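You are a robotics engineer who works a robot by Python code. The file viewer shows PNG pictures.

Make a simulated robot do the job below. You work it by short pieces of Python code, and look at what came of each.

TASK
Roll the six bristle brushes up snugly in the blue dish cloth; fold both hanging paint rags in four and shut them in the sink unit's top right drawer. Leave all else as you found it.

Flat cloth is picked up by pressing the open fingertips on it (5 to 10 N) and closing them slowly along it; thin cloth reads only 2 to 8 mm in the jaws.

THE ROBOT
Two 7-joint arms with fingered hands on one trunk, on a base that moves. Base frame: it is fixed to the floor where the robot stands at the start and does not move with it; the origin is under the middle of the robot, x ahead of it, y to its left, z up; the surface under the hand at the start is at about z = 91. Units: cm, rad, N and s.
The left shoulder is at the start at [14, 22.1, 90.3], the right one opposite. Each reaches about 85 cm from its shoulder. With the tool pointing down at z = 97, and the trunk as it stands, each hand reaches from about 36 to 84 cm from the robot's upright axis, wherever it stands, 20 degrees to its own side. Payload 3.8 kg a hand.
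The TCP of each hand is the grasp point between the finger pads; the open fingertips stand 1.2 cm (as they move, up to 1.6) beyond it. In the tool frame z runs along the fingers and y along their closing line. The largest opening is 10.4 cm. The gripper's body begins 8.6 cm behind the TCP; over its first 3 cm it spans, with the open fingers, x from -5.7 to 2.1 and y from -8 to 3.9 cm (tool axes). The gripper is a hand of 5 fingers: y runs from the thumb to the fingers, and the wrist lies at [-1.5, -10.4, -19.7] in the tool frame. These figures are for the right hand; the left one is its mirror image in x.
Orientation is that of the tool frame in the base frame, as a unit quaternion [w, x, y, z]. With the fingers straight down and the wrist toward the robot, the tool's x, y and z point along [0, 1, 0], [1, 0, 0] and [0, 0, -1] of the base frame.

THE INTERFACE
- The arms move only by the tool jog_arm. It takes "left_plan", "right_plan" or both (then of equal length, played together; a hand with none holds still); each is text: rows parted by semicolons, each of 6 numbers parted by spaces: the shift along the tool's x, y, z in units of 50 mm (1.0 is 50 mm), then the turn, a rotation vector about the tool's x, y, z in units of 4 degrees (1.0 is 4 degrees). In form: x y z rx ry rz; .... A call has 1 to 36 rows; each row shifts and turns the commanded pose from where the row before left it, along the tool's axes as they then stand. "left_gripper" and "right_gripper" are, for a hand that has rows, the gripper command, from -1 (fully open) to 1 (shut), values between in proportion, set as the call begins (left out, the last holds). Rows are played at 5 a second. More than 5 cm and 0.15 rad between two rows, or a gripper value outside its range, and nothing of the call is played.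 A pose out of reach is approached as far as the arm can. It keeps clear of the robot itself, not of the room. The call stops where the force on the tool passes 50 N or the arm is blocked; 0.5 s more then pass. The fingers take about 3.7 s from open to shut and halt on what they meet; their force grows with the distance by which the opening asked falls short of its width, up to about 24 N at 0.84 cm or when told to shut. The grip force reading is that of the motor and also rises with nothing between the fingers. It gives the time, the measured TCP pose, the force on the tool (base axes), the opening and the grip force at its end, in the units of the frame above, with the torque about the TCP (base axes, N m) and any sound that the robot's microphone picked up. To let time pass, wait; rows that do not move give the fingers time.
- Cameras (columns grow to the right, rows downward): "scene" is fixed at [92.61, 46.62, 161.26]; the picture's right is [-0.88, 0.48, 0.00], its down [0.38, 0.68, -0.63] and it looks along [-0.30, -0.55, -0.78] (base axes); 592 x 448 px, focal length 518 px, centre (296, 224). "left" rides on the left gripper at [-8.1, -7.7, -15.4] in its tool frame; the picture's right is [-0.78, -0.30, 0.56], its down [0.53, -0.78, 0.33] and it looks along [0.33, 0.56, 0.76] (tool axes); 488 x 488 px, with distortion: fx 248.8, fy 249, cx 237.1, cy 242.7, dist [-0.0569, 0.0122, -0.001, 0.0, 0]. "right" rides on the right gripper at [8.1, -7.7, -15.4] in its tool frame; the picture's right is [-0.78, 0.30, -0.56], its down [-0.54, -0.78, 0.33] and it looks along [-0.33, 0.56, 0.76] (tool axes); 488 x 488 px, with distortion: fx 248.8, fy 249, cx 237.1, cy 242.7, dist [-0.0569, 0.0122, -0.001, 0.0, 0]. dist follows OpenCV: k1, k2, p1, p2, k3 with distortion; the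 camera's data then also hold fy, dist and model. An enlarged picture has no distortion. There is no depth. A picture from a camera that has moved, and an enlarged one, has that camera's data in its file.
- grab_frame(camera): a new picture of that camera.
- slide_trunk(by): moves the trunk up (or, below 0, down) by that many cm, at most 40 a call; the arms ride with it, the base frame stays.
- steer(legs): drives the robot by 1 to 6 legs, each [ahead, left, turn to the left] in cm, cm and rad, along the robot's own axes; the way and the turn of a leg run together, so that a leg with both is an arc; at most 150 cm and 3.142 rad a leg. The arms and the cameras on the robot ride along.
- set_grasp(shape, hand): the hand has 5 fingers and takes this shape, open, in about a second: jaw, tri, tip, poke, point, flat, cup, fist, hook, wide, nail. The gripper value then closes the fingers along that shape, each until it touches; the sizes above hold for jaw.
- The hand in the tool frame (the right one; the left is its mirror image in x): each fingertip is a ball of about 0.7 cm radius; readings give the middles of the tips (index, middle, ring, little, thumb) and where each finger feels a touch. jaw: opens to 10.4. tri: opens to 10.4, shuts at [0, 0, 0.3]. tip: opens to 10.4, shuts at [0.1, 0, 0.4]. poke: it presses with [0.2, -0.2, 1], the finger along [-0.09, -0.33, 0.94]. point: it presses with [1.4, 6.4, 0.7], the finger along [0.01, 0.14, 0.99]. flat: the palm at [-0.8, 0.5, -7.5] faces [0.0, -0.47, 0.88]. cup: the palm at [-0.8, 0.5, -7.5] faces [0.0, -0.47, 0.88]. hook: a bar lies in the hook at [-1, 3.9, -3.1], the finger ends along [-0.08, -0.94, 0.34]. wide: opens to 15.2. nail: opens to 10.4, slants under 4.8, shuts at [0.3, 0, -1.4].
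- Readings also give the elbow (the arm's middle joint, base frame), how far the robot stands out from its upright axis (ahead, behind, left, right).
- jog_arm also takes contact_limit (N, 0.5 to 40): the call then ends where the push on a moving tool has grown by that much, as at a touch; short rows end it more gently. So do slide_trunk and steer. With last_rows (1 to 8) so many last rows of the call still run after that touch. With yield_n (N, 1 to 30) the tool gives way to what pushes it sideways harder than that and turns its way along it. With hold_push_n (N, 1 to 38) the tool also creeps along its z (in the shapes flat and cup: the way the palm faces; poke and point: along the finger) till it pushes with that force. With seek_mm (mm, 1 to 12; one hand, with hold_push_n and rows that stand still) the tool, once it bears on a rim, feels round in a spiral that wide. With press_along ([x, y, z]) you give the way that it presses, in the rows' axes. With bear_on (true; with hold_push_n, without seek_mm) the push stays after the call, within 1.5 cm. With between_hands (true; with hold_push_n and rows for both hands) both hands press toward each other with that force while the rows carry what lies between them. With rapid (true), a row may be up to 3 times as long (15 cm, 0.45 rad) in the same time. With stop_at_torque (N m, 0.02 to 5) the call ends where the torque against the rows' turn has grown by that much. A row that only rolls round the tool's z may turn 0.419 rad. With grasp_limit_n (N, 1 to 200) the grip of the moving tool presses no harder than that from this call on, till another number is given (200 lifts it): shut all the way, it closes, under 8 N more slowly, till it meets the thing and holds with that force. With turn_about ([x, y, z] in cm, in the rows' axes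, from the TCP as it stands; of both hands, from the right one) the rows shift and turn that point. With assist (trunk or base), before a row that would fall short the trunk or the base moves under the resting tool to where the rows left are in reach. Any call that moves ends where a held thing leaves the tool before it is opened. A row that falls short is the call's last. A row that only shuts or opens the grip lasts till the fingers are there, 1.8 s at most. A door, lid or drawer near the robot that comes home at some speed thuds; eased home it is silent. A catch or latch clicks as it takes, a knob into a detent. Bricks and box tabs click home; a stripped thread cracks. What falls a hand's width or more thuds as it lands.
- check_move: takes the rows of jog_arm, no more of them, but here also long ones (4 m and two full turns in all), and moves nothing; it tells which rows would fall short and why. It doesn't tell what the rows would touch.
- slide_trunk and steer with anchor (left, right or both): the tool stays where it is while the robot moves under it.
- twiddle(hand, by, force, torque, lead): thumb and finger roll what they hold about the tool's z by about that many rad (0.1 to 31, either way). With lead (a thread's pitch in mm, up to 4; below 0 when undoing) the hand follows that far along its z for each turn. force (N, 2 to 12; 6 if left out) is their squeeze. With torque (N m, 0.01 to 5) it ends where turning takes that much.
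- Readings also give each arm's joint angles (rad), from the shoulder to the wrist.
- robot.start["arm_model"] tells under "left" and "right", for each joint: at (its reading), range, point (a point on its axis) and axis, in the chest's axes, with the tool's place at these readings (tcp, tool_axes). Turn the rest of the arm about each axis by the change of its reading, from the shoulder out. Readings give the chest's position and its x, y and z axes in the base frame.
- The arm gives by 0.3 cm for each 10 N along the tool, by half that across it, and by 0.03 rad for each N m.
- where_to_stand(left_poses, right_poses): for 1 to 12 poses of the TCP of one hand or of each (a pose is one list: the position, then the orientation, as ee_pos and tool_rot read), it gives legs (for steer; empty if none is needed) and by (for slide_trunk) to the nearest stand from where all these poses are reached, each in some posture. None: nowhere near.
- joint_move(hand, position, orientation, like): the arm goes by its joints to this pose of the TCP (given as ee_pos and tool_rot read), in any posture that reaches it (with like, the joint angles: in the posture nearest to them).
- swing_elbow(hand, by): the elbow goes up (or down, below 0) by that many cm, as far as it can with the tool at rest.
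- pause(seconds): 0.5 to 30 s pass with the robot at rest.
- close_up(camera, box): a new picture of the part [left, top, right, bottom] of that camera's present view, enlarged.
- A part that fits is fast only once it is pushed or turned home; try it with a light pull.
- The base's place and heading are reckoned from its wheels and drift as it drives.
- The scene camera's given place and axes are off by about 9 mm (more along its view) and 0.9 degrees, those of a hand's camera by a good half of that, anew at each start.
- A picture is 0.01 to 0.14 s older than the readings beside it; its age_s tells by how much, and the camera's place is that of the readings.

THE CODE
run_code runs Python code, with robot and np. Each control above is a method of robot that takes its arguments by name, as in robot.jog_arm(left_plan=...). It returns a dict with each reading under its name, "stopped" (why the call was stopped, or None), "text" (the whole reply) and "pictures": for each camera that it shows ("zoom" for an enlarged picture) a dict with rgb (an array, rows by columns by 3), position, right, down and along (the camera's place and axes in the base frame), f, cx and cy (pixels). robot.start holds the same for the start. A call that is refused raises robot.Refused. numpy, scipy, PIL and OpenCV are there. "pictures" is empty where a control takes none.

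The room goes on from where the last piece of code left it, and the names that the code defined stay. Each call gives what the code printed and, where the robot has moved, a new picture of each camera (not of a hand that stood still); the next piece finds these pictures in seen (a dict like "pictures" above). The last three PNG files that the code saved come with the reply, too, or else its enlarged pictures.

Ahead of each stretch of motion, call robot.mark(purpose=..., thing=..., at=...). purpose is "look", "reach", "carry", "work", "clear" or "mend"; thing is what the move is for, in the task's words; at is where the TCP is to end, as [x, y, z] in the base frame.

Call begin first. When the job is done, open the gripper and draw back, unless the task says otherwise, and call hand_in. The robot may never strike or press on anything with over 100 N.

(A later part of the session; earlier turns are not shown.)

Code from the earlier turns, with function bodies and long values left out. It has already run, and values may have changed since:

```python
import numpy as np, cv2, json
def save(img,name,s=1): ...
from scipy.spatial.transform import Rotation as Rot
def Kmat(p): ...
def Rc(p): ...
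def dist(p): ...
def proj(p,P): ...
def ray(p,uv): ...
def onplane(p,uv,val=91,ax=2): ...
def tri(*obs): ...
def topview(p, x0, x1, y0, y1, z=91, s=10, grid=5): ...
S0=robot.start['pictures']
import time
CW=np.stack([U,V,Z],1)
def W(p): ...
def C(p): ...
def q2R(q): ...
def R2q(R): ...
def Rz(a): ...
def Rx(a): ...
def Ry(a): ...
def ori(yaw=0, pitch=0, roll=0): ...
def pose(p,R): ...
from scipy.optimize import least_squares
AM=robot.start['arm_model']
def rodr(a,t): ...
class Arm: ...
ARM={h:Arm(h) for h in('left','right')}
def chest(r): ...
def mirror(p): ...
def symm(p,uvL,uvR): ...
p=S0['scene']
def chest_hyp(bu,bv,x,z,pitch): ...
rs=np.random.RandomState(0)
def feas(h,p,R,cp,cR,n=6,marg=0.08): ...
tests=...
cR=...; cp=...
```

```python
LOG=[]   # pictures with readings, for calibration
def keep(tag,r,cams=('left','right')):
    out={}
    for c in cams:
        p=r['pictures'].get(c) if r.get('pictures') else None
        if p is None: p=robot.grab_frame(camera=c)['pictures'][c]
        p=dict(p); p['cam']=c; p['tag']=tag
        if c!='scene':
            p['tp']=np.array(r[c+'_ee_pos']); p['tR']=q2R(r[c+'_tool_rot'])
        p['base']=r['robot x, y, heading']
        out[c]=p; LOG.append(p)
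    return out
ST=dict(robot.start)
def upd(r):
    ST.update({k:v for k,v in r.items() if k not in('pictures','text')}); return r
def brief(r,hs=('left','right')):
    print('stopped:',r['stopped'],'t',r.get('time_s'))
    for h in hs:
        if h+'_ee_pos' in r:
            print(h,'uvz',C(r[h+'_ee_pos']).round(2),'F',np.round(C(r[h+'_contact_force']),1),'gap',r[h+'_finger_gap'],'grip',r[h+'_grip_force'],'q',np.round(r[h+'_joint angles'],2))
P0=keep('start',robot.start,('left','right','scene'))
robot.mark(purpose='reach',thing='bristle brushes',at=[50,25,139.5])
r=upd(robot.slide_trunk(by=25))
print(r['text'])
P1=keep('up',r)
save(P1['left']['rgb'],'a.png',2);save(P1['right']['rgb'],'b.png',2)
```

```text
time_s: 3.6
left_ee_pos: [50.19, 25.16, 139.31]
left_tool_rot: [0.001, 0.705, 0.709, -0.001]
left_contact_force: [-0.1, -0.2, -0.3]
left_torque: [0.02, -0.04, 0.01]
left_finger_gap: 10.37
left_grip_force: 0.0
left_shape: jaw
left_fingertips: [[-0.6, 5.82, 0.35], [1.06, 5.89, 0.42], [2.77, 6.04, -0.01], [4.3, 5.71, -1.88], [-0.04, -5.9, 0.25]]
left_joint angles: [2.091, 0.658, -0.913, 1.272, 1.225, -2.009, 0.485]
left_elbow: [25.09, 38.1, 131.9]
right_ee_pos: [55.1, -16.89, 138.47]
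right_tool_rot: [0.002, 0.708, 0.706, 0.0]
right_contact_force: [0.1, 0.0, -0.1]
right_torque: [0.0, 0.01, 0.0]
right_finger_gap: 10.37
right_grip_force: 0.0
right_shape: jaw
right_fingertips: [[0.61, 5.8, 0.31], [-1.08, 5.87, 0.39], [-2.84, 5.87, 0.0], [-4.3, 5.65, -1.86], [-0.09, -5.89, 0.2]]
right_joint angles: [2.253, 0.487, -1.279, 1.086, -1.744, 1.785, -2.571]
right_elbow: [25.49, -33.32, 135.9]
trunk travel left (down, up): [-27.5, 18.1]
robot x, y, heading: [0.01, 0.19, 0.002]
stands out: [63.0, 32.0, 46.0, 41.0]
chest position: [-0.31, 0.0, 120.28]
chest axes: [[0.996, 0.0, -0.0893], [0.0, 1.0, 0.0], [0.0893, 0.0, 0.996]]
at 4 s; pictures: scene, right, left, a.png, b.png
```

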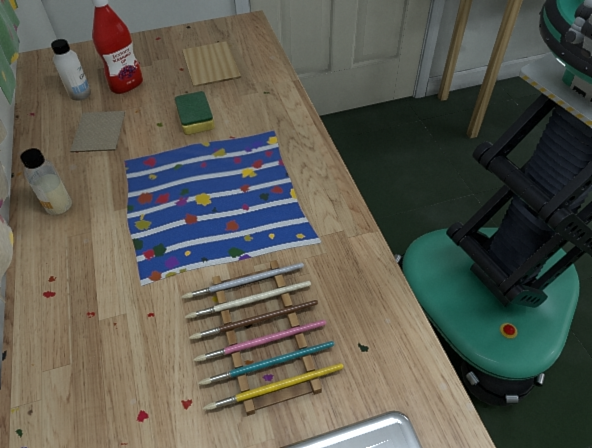

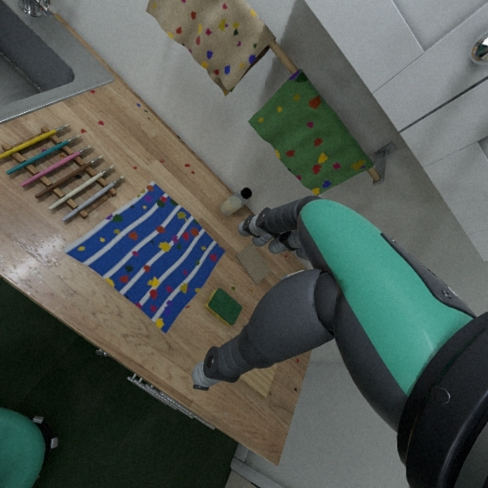

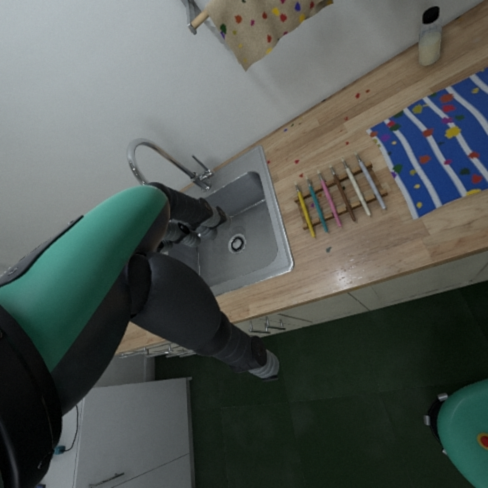

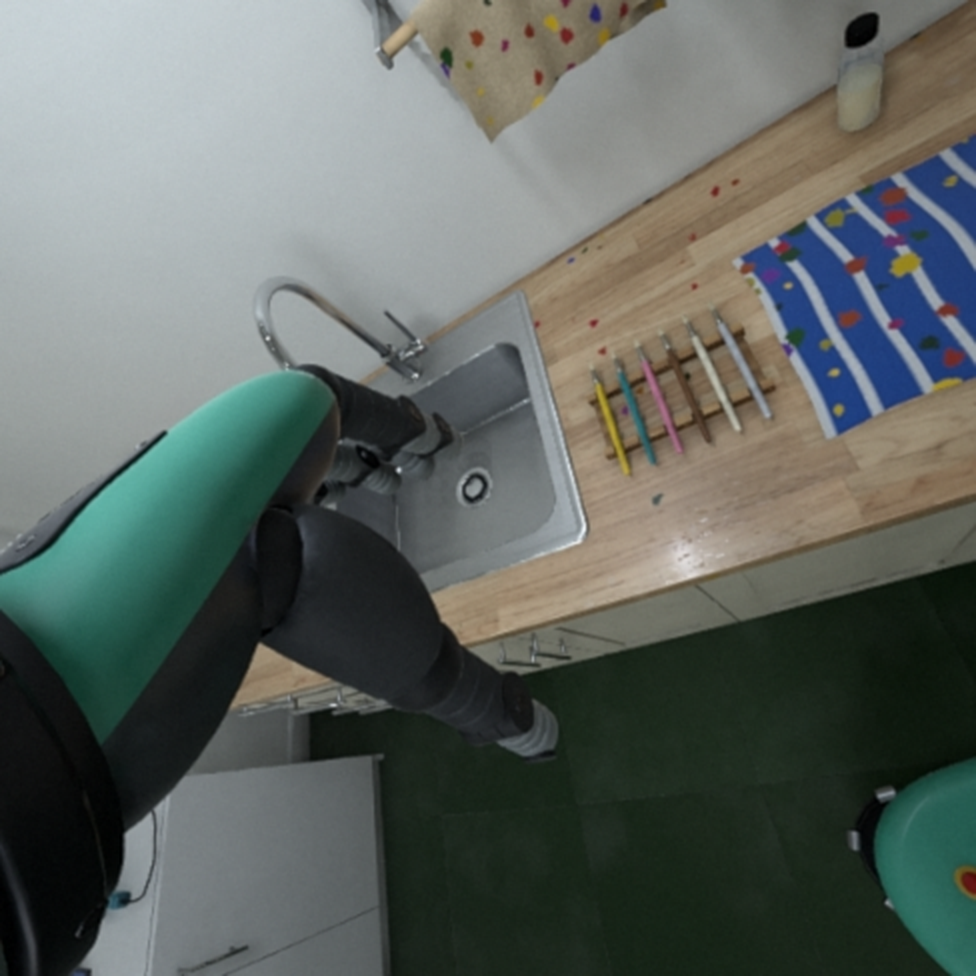

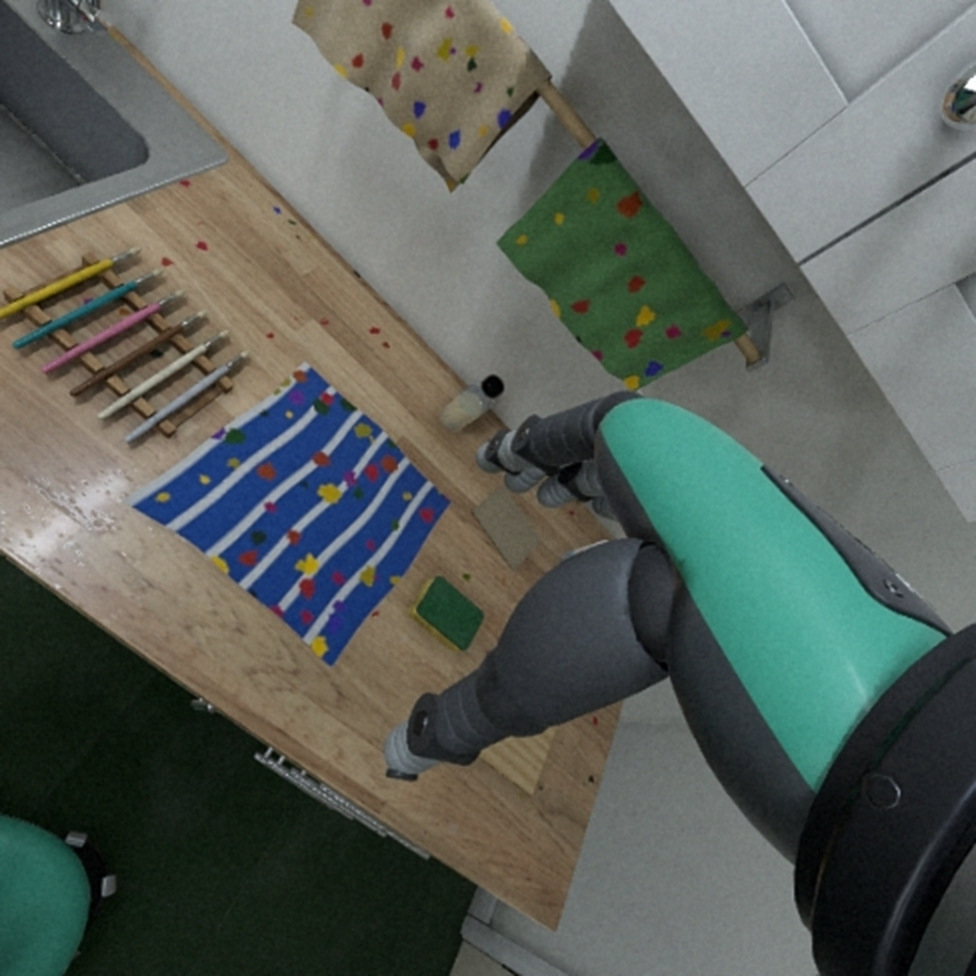

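```python
def zoom(cam,box,ref=None):
    p=dict(robot.close_up(camera=cam,box=[int(b) for b in box])['pictures']['zoom']); p['cam']=cam; p['zoom']=True
    if cam!='scene':
        p['tp']=np.array(ST[cam+'_ee_pos']); p['tR']=q2R(ST[cam+'_tool_rot'])
    p['base']=ST['robot x, y, heading']
    return p
def hires(cam,k=2):
    # stitched, undistorted picture at k times the resolution
    Wd,Hd=(592,448) if cam=='scene' else (488,488)
    base=robot.grab_frame(camera=cam)['pictures'][cam]
    out=np.zeros((Hd*k,Wd*k,3),np.float32); wt=np.zeros((Hd*k,Wd*k),np.float32)
    P=dict(base); P.pop('dist',None); P.pop('fy',None); P['f']=base['f']*k; P['cx']=(base['cx']+0.5)*k-0.5; P['cy']=(base['cy']+0.5)*k-0.5
    xs,ys=np.meshgrid(np.arange(Wd*k),np.arange(Hd*k))
    for i in range(k):
        for j in range(k):
            m=4
            z=zoom(cam,[max(0,Wd*i/k-m),max(0,Hd*j/k-m),min(Wd,Wd*(i+1)/k+m),min(Hd,Hd*(j+1)/k+m)])
            mx=((xs-P['cx'])/P['f']*z['f']+z['cx']).astype(np.float32); my=((ys-P['cy'])/P['f']*z.get('fy',z['f'])+z['cy']).astype(np.float32)
            h,w=z['rgb'].shape[:2]
            ww=np.clip(np.minimum(np.minimum(mx,w-1-mx),np.minimum(my,h-1-my))+0.01,0,10)
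            out+=cv2.remap(z['rgb'],mx,my,cv2.INTER_CUBIC,borderMode=cv2.BORDER_REPLICATE)*ww[...,None]; wt+=ww
    P['rgb']=(out/np.maximum(wt,1e-6)[...,None]).clip(0,255).astype(np.uint8); P['cam']=cam; P['base']=ST['robot x, y, heading']
    if cam!='scene':
        P['tp']=np.array(ST[cam+'_ee_pos']); P['tR']=q2R(ST[cam+'_tool_rot'])
    return P
t=time.time()
HS0=hires('scene',3); HL1=hires('left',3); HR1=hires('right',3)
print(time.time()-t)
save(HS0['rgb'],'a.png');save(HL1['rgb'],'b.png');save(HR1['rgb'],'c.png')
```

```text
26.426582098007202
at 4 s; pictures: a.png, b.png, c.png
```

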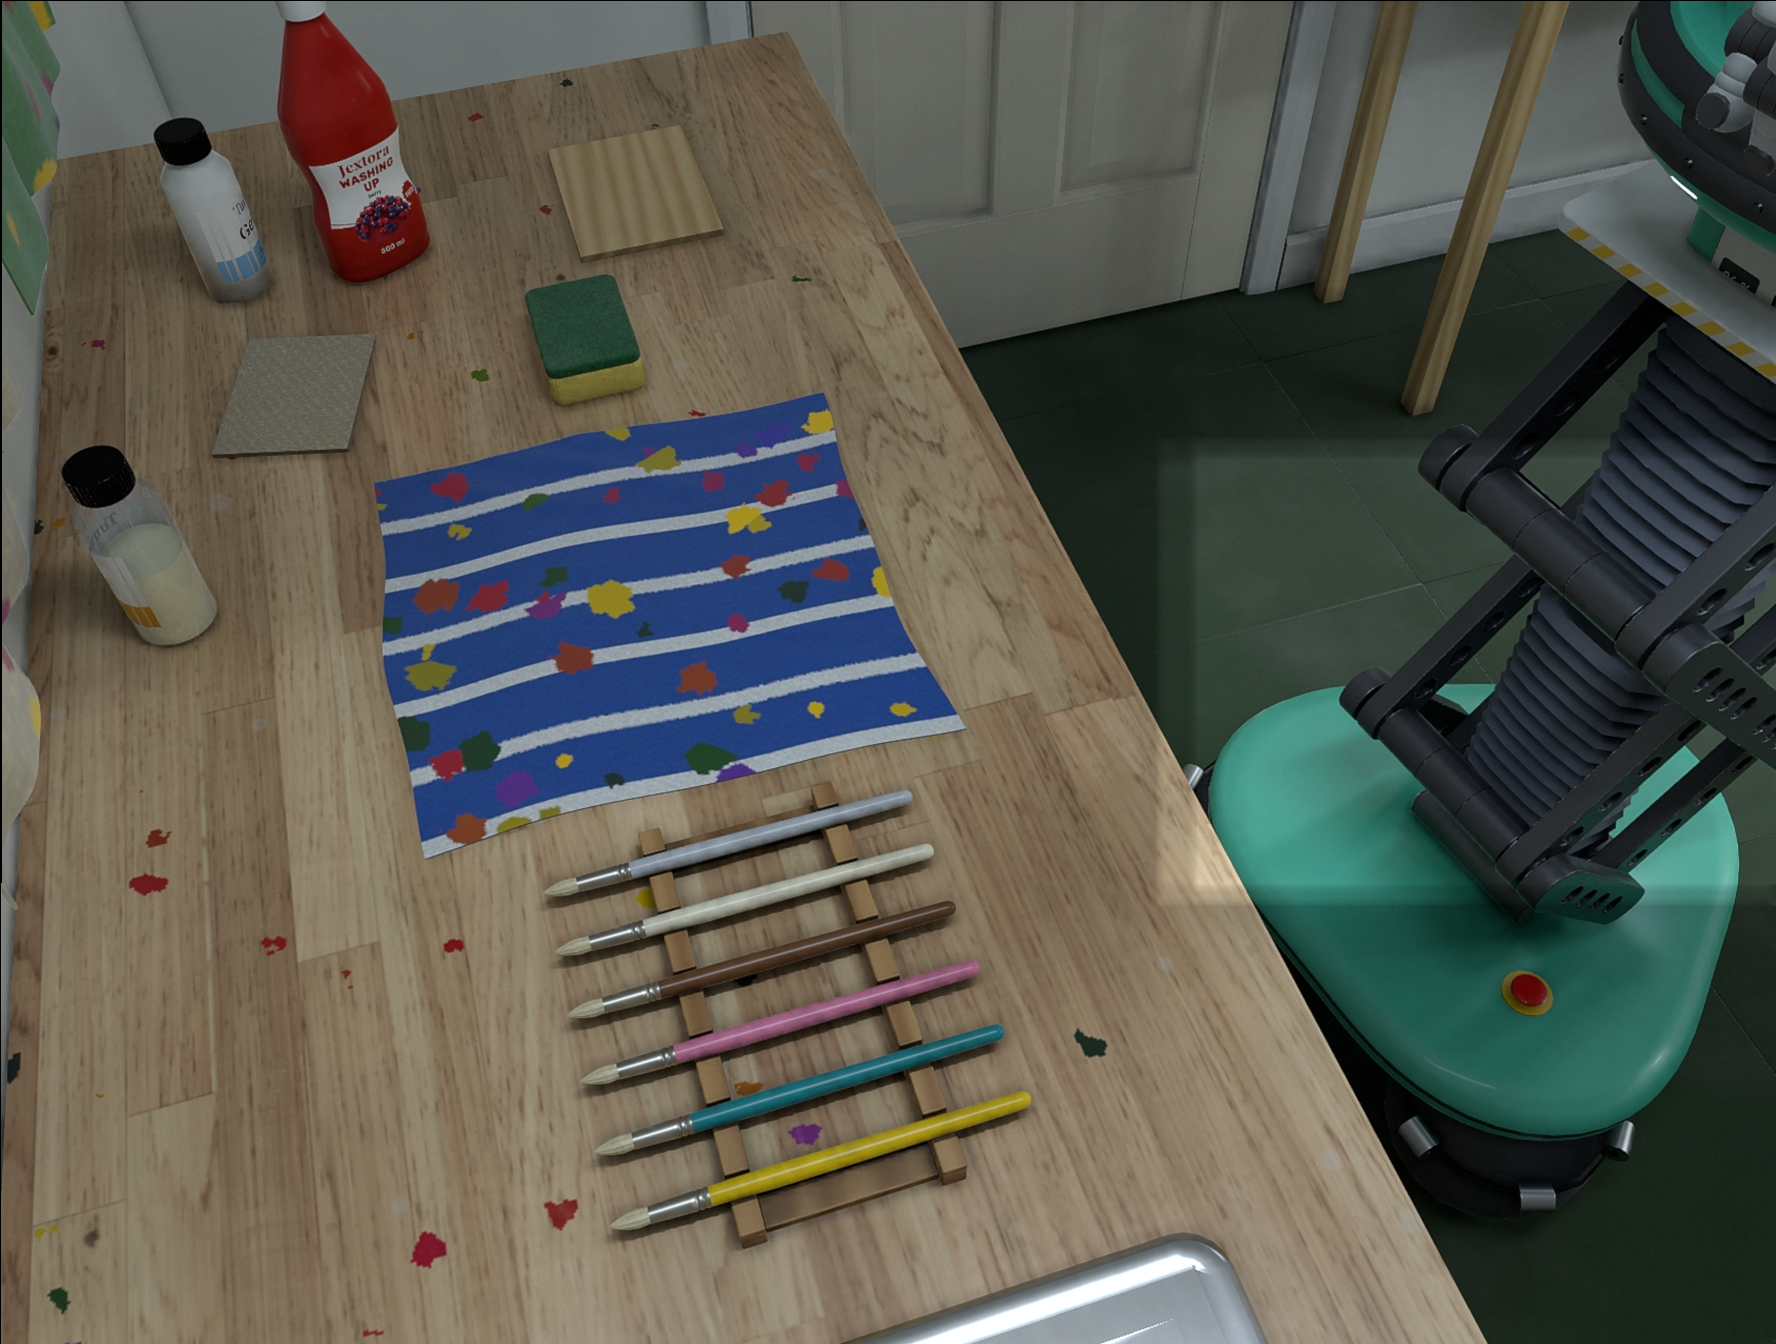

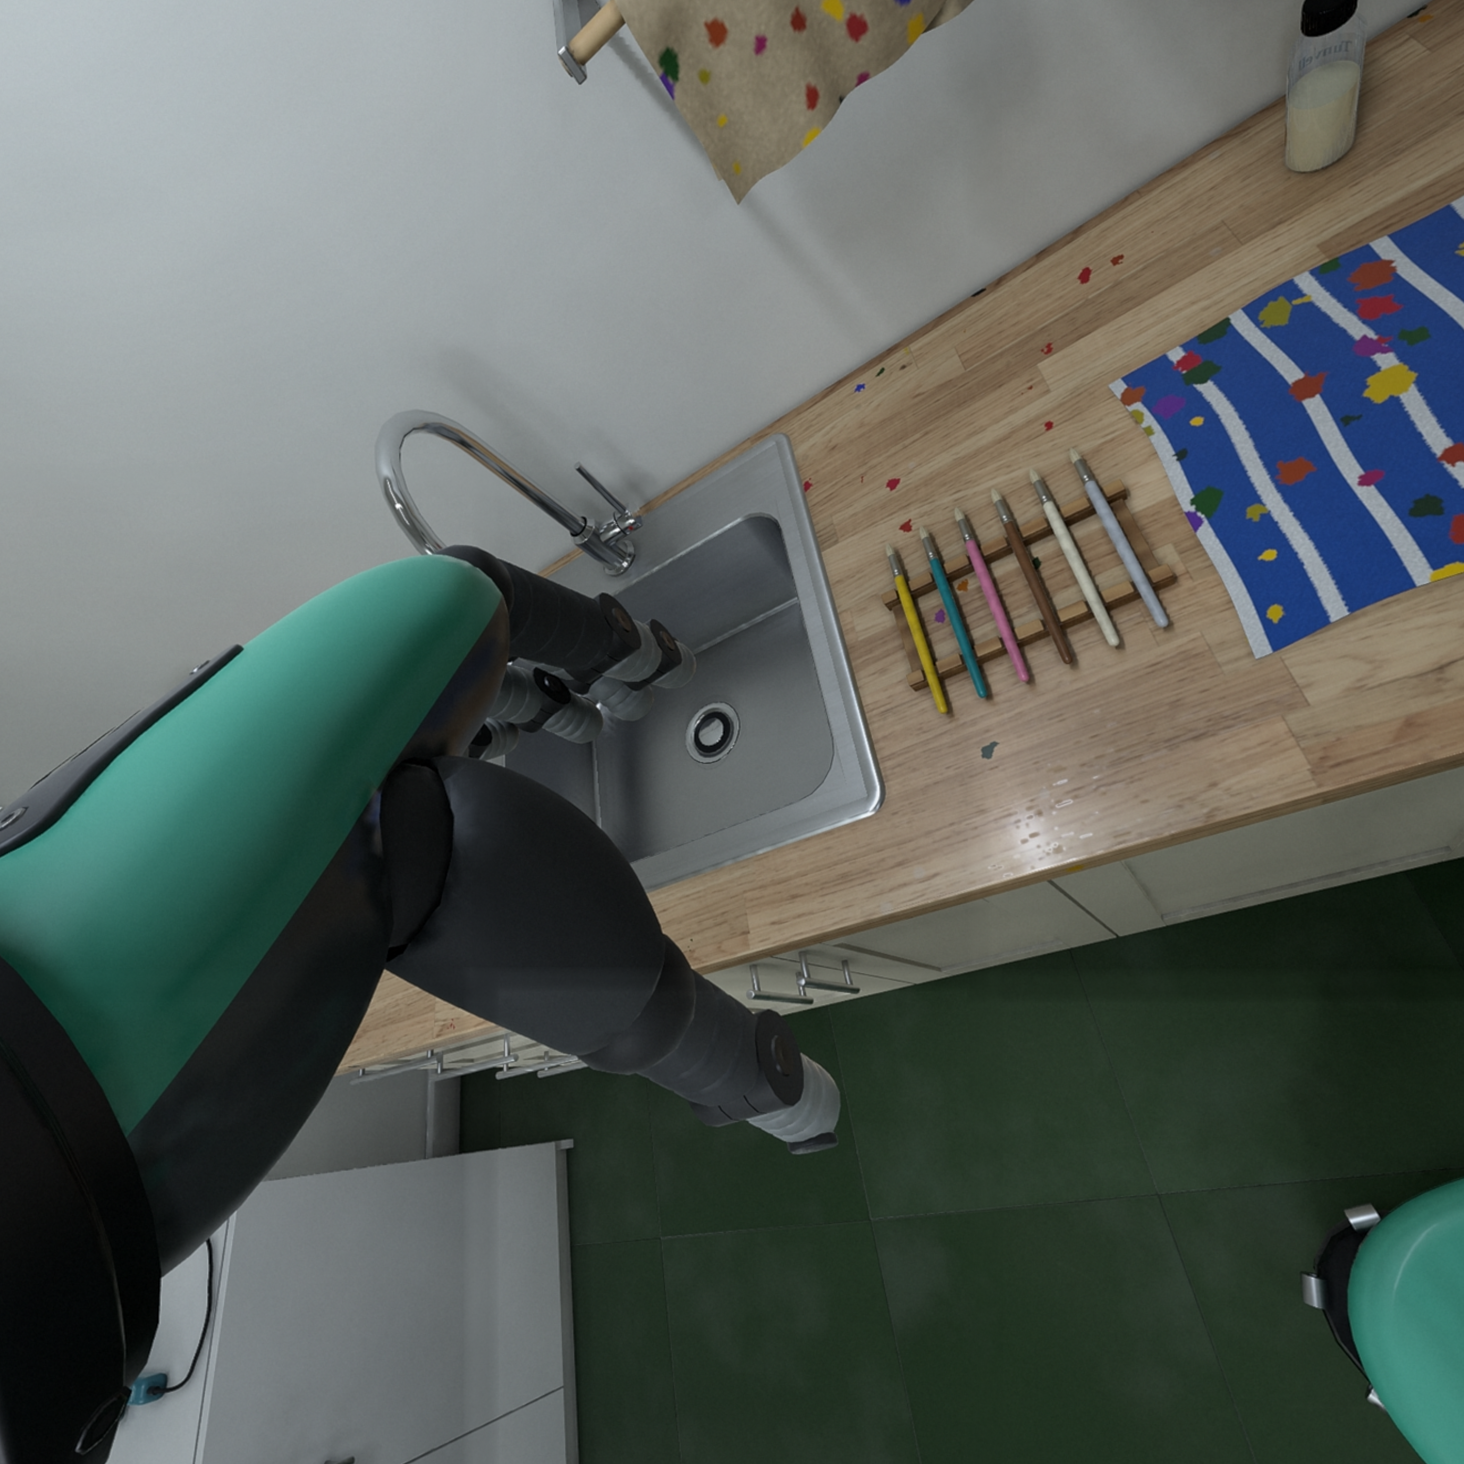

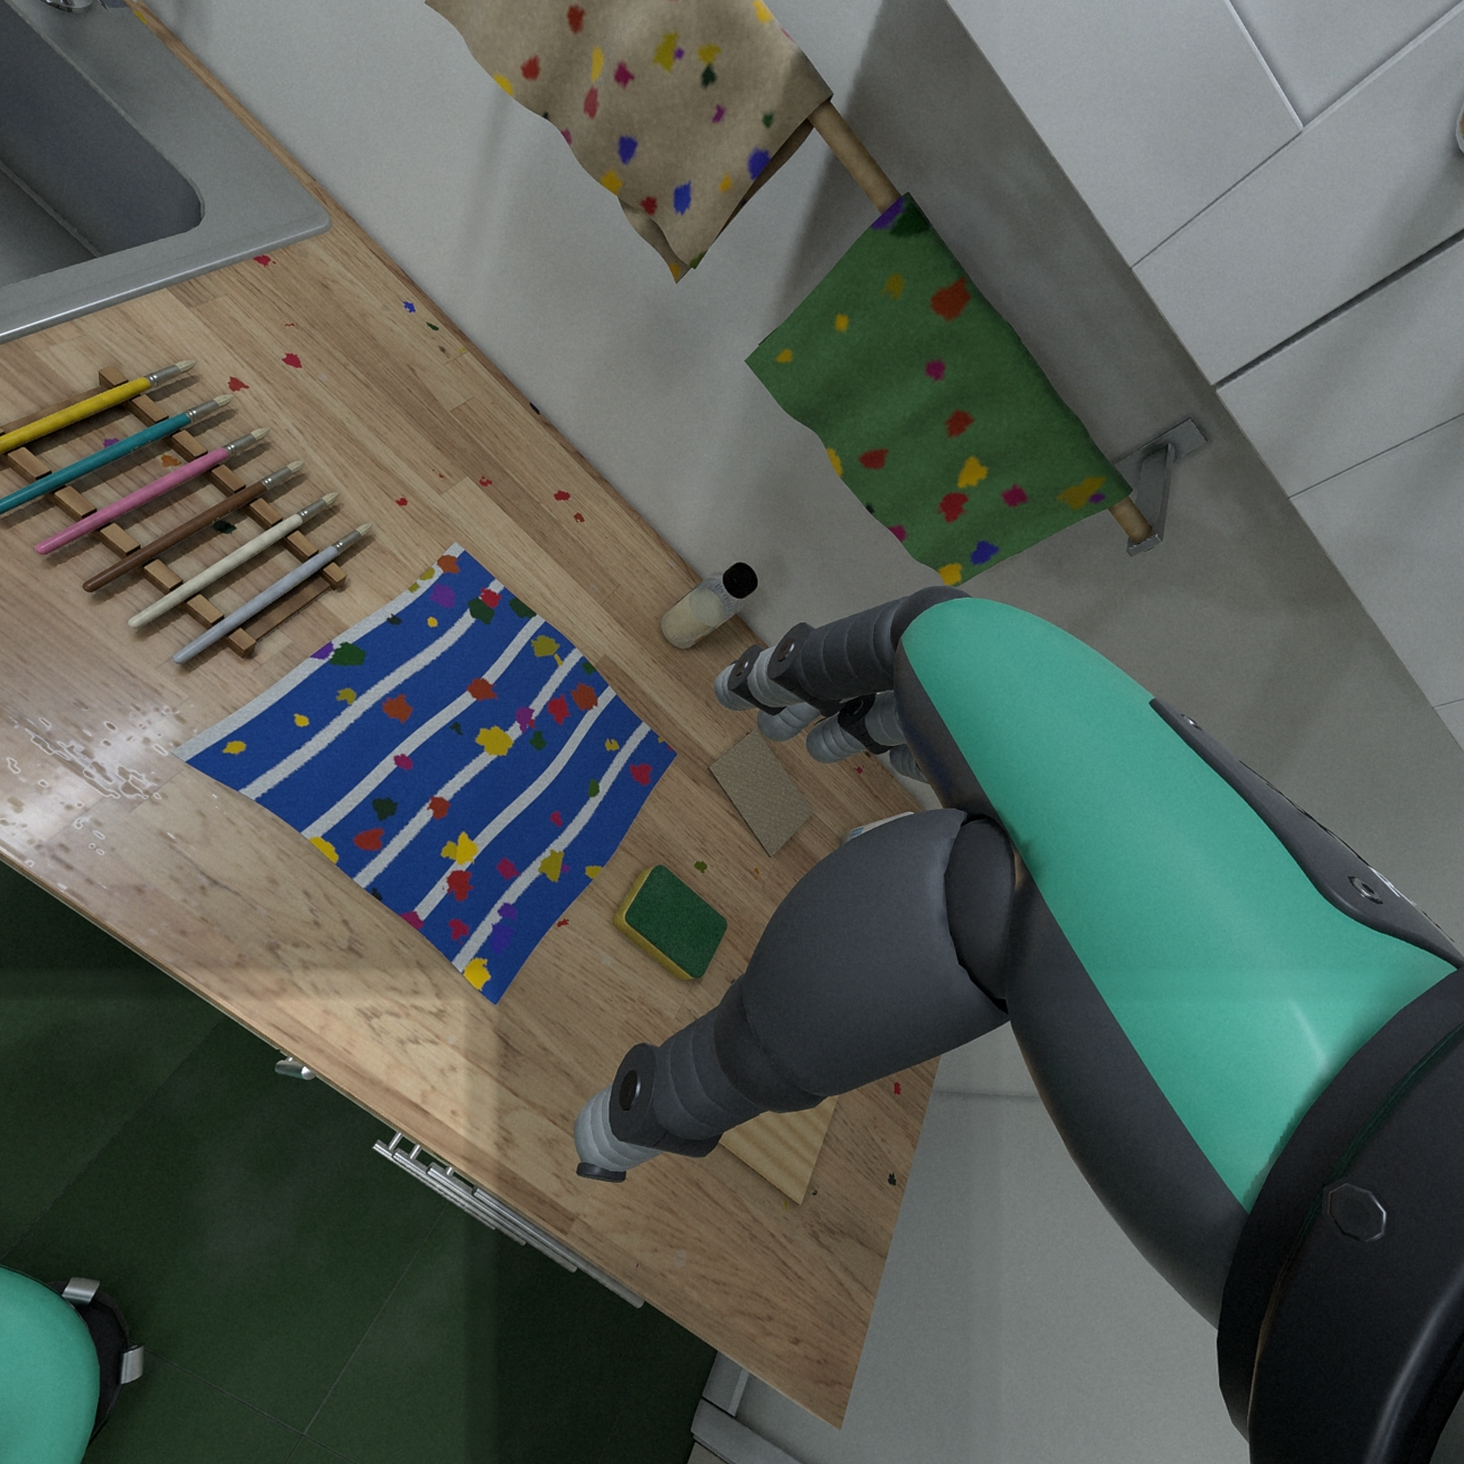

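```python
CAL={'scene':np.zeros(6),'left':np.zeros(6),'right':np.zeros(6),'h':91.5,'stand':{0:np.zeros(3)}}
STAND=0
for p in LOG+[HS0,HL1,HR1]: p['stand']=0
def cor(p,cal=None,extra=None):
    # picture with corrected pose, in COUNTER frame
    cal=cal or CAL
    d=cal[p['cam']]; R=Rc(p).T; pos=np.array(p['position'],float)
    pos=pos+R@d[:3]; R=R@Rot.from_rotvec(d[3:]).as_matrix()
    if p['cam']!='scene':
        s=cal['stand'][p.get('stand',STAND)]
        Rs=Rz(np.degrees(s[2])); c0=np.array([70,0,0.]); pos=Rs@(pos-c0)+c0+[s[0],s[1],0]; R=Rs@R
        e=p.get('extra') if extra is None else extra
        if e is not None:
            pos=pos+e[:3]; R=Rot.from_rotvec(e[3:]).as_matrix()@R
    q=dict(p); q['position']=CW.T@pos; R=CW.T@R; q['right'],q['down'],q['along']=R.T
    return q
def hp(im,s):
    f=im.astype(np.float32); f=np.log(f+15); return cv2.GaussianBlur(f,(0,0),0.10*s)-cv2.GaussianBlur(f,(0,0),1.0*s)
def match(p,ref=None,srch=3.5,s=8,step=3,half=2.2,thr=0.55,box=(53,111,-60,45),mask=None):
    ref=ref or HS0
    a=cor(ref);b=cor(p);h=CAL['h'];x0,x1,y0,y1=box
    A=topview(a,x0,x1,y0,y1,h,s,0);B=topview(b,x0,x1,y0,y1,h,s,0)
    va=A.sum(2)>8; vb=B.sum(2)>8
    A=hp(A,s);B=hp(B,s);n=int(half*s);m=int(srch*s);out=[]
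    for r in range(n+2,A.shape[0]-n-2,int(step*s)):
        for c in range(n+2,A.shape[1]-n-2,int(step*s)):
            if not va[r-n:r+n+1,c-n:c+n+1].all() or not vb[r-n:r+n+1,c-n:c+n+1].all(): continue
            PA=np.array([x1-r/s,y1-c/s,h])
            if mask and mask(PA): continue
            r0,c0=max(0,r-n-m),max(0,c-n-m)
            res=cv2.matchTemplate(B[r0:r+n+m+1,c0:c+n+m+1],A[r-n:r+n+1,c-n:c+n+1],cv2.TM_CCOEFF_NORMED)
            _,mx,_,(j,i)=cv2.minMaxLoc(res)
            if mx<thr or i in(0,res.shape[0]-1) or j in(0,res.shape[1]-1): continue
            r2=res.copy(); r2[max(0,i-5):i+6,max(0,j-5):j+6]=-1
            if r2.max()>mx-0.08: continue
            di=0.5*(res[i-1,j]-res[i+1,j])/(res[i-1,j]-2*mx+res[i+1,j]); dj=0.5*(res[i,j-1]-res[i,j+1])/(res[i,j-1]-2*mx+res[i,j+1])
            PB=np.array([x1-(r0+i+di+n)/s,y1-(c0+j+dj+n)/s,h])
            out.append((proj(a,PA),proj(b,PB)))
    return np.array(out)
def planeN(p,uv,h):
    x=cv2.undistortPoints(np.asarray(uv,float).reshape(-1,1,2),Kmat(p),dist(p))[:,0]
    d=np.c_[x,np.ones(len(x))]@Rc(p); t=(h-p['position'][2])/d[:,2]; return p['position']+t[:,None]*d
rackmask=lambda P:(62<P[0]<92 and 14<P[1]<42) or (P[1]<-16 and P[0]>80) or P[1]>41
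MS=[]
for p in [P0['left'],P0['right'],HL1,HR1]:
    m=match(p,mask=rackmask); MS.append((p,m)); print(p['cam'],len(m))
def BA(MS,hprior=(91.3,0.6),verbose=True):
    stands=sorted({p['stand'] for p,_ in MS}-{0})
    def unpack(x):
        cal={'scene':x[0:6],'left':x[6:12],'right':x[12:18],'h':x[18],'stand':dict(CAL['stand'])}
        for i,sn in enumerate(stands): cal['stand'][sn]=x[19+3*i:22+3*i]
        return cal,x[19+3*len(stands):].reshape(-1,6)
    def res(x,raw=False):
        cal,ex=unpack(x); a=cor(HS0,cal); out=[]
        for (p,m),e in zip(MS,ex):
            d=(planeN(a,m[:,0],cal['h'])-planeN(cor(p,cal,e),m[:,1],cal['h']))[:,:2]
            out.append(d)
        if raw: return out
        rr=[]
        for d in out:
            n=np.linalg.norm(d,axis=1,keepdims=True)/0.08
            rr.append((d/0.08*np.sqrt(np.log1p(n*n)/(n*n+1e-9))).ravel()*min(1,np.sqrt(60/len(d))))
        pri=[x[0:3]/0.6,x[3:6]/0.010,x[6:9]/0.35,x[9:12]/0.006,x[12:15]/0.35,x[15:18]/0.006,[(x[18]-hprior[0])/hprior[1]],(ex[:,:3]/0.12).ravel(),(ex[:,3:]/0.003).ravel()]
        for i in range(len(stands)): pri.append(x[19+3*i:22+3*i]/[1,1,0.02])
        return np.concatenate(rr+pri)
    x0=np.r_[CAL['scene'],CAL['left'],CAL['right'],CAL['h'],np.concatenate([CAL['stand'][s] for s in stands]+[np.zeros(0)]),np.concatenate([p.get('extra',np.zeros(6)) for p,_ in MS])]
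    sol=least_squares(res,x0,x_scale='jac',max_nfev=60)
    cal,ex=unpack(sol.x); CAL.update(cal)
    for (p,m),e,d in zip(MS,ex,res(sol.x,True)):
        p['extra']=e
        if verbose: print(p['cam'],p.get('tag'),len(m),'med err',np.median(np.linalg.norm(d,axis=1)).round(3),'extra',e[:3].round(2),np.degrees(e[3:]).round(2))
    for c in('scene','left','right'): print(c,CAL[c][:3].round(2),np.degrees(CAL[c][3:]).round(2))
    print('h',round(CAL['h'],2),{k:np.round(v,3) for k,v in CAL['stand'].items()})
BA(MS)
MS=[(p,match(p,mask=rackmask,srch=1.2)) for p,_ in MS]
BA(MS)
save(topview(cor(HS0),48,115,-60,50,CAL['h'],12),'a.png')
```

```text
left 47
right 177
left 103
right 220
left start 47 med err 0.044 extra [ 0.02  0.05 -0.03] [0.1  0.12 0.03]
right start 177 med err 0.054 extra [0.04 0.05 0.07] [-0.12 -0.02 -0.05]
left None 103 med err 0.049 extra [-0.06 -0.05  0.  ] [-0.   -0.01 -0.  ]
right None 220 med err 0.048 extra [-0.01 -0.04 -0.07] [-0.    0.02 -0.02]
scene [-0.21 -0.49 -0.43] [ 0.18 -0.74  0.32]
left [ 0.28  0.35 -0.01] [-0.52 -0.09  0.26]
right [ 0.01 -0.3   0.14] [-0.31  0.47 -0.08]
h 91.46 {0: array([0., 0., 0.])}
left start 98 med err 0.046 extra [ 0.01  0.04 -0.04] [0.1  0.1  0.05]
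right start 205 med err 0.046 extra [0.05 0.04 0.07] [-0.11 -0.01 -0.04]
left None 140 med err 0.029 extra [-0.05 -0.05  0.  ] [-0.01 -0.   -0.02]
right None 233 med err 0.037 extra [-0.01 -0.03 -0.07] [-0.01  0.02 -0.03]
scene [-0.25 -0.52 -0.51] [ 0.15 -0.73  0.33]
left [0.33 0.4  0.01] [-0.47 -0.13  0.2 ]
right [ 0.03 -0.33  0.13] [-0.32  0.48 -0.07]
h 91.46 {0: array([0., 0., 0.])}
at 4 s; pictures: a.png
```

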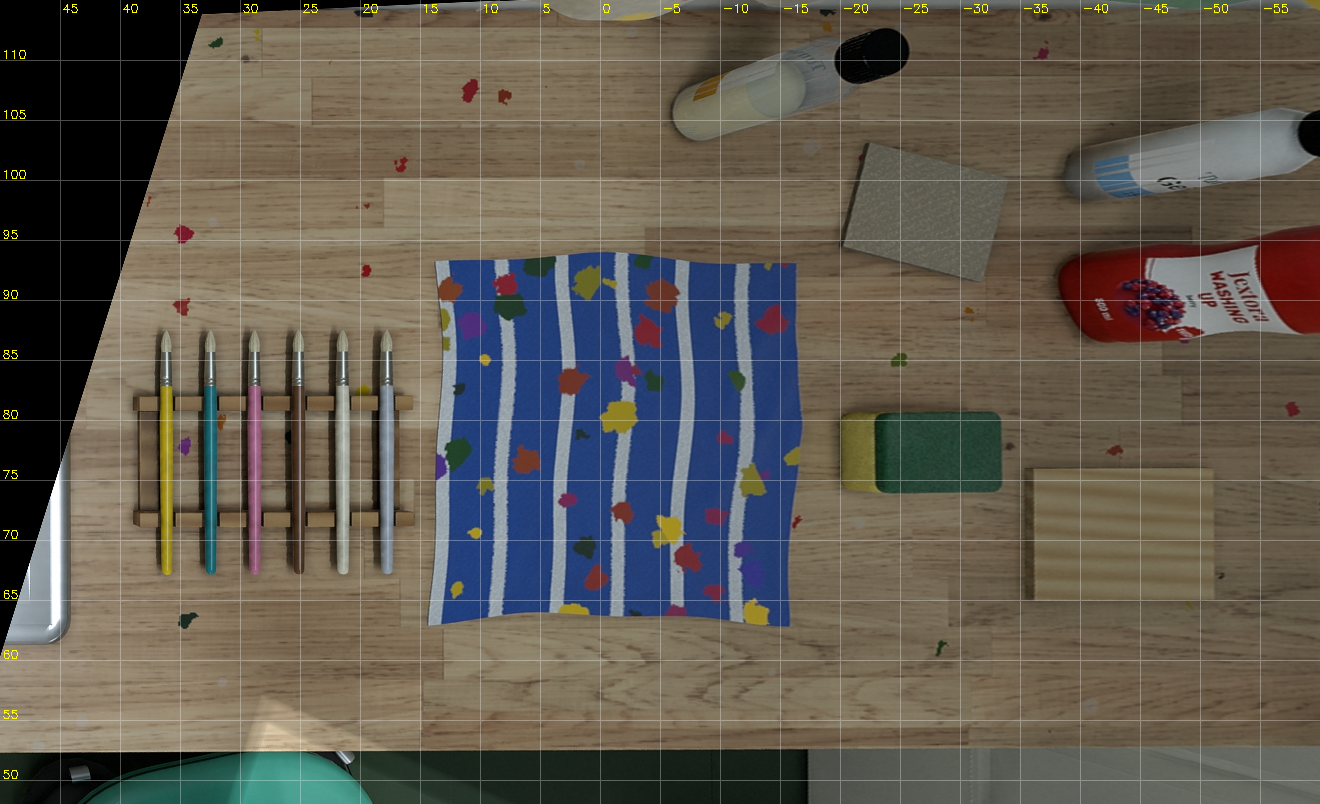

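```python
cs,cl,cr=cor(HS0),cor(HL1),cor(HR1); cr0=cor(P0['right']); cl0=cor(P0['left'])
names=['grey','white','brown','pink','teal','yellow']
S_f=[(630,869),(644,929),(660,991),(676,1055),(693,1123),(710,1194)]
L_f=[(1090,485),(1048,504),(1009,524),(971,541),(935,559),(899,576)]
R_f=[(334,550),(300,517),(262,484),(227,451),(189,417),(148,383)]
for n,a,b,c in zip(names,S_f,L_f,R_f): print(n,tri((cs,a),(cl,b),(cr,c)))
print('grey end',tri((cs,(907,797)),(cl,(1164,622)),(cr,(179,658))),'tip',tri((cs,(545,893)),(cl,(1072,449)),(cr,(372,524))))
print('yellow end',tri((cs,(1025,1099)),(cl,(943,708))),'tip',tri((cs,(611,1228)),(cl,(888,545)),(cr,(196,362))))
print('rack corner top',tri((cs,(826,791)),(cl,(1171,573)),(cr,(246,644))))
print('green LL',tri((cr,(745,361)),(cr0,(347,9.5))),'green LR',tri((cr,(953,590)),(cr0,(432,128))))
print('beige LL',tri((cl,(738,203)),(cor(P1['right']),(146.5,10))))
print('beige LR',tri((cor(P1['left']),(333,3)),(cr,(692,268))))
print('beige blue',tri((cor(P1['left']),(298,7)),(cr,(627,149))))
print('wall foot',onplane(cl,(978,288),CAL['h']),onplane(cr,(535,405),CAL['h']))
def frontview(p,u,v0,v1,z0,z1,s=12,grid=5):
    zs=np.arange(z1,z0,-1/s); ys=np.arange(v1,v0,-1/s)
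    Y,Zz=np.meshgrid(ys,zs); P=np.stack([np.full_like(Y,u),Y,Zz],-1)
    uv=proj(p,P).astype(np.float32)
    im=cv2.remap(p['rgb'],uv[...,0],uv[...,1],cv2.INTER_CUBIC).copy(); ov=im.copy()
    for z in np.arange(np.ceil(z0/grid)*grid,z1,grid): r=int(round((z1-z)*s)); cv2.line(ov,(0,r),(im.shape[1],r),(255,255,255),1)
    for y in np.arange(np.ceil(v0/grid)*grid,v1,grid): c=int(round((v1-y)*s)); cv2.line(ov,(c,0),(c,im.shape[0]),(255,255,255),1)
    im=cv2.addWeighted(ov,0.3,im,0.7,0)
    for z in np.arange(np.ceil(z0/grid)*grid,z1,grid): cv2.putText(im,f'{z:g}',(2,int(round((z1-z)*s))-2),0,0.4,(255,255,0),1)
    for y in np.arange(np.ceil(v0/grid)*grid,v1,grid): cv2.putText(im,f'{y:g}',(int(round((v1-y)*s))+2,12),0,0.4,(255,255,0),1)
    return im
save(frontview(cor(P1['right']),104,-60,45,100,160),'a.png');save(frontview(cor(P1['left']),104,-60,45,100,160),'b.png')
```

```text
grey (array([82.85, 18.86, 93.06]), array([0.04, 0.08, 0.04]))
white (array([82.95, 22.48, 93.09]), array([0.07, 0.05, 0.1 ]))
brown (array([82.87, 26.09, 93.09]), array([0.07, 0.12, 0.11]))
pink (array([82.91, 29.61, 93.15]), array([0.16, 0.09, 0.11]))
teal (array([82.89, 33.16, 93.14]), array([0.16, 0.09, 0.12]))
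yellow (array([82.83, 36.74, 93.2 ]), array([0.06, 0.07, 0.05]))
grey end (array([67.85, 18.78, 92.99]), array([0.08, 0.08, 0.08])) tip (array([87.34, 18.86, 93.01]), array([0.01, 0.04, 0.05]))
yellow end (array([67.79, 36.74, 93.13]), array([0.08, 0.08])) tip (array([87.32, 36.88, 92.93]), array([0.04, 0.1 , 0.08]))
rack corner top (array([71.83, 16.87, 92.75]), array([0.1 , 0.19, 0.17]))
green LL (array([ 99.92,   4.86, 122.94]), array([0.01, 0.01])) green LR (array([100.15, -18.35, 123.42]), array([0.12, 0.12]))
beige LL (array([ 99.72,  33.86, 122.84]), array([0.14, 0.14]))
beige LR (array([103.1 ,  12.14, 121.94]), array([0.69, 0.69]))
beige blue (array([ 99.69,  18.85, 126.58]), array([0.01, 0.01]))
wall foot [114.50354362  19.56522535  91.46217441] [114.35237472  19.95995667  91.46217441]
at 4 s; pictures: a.png, b.png
```

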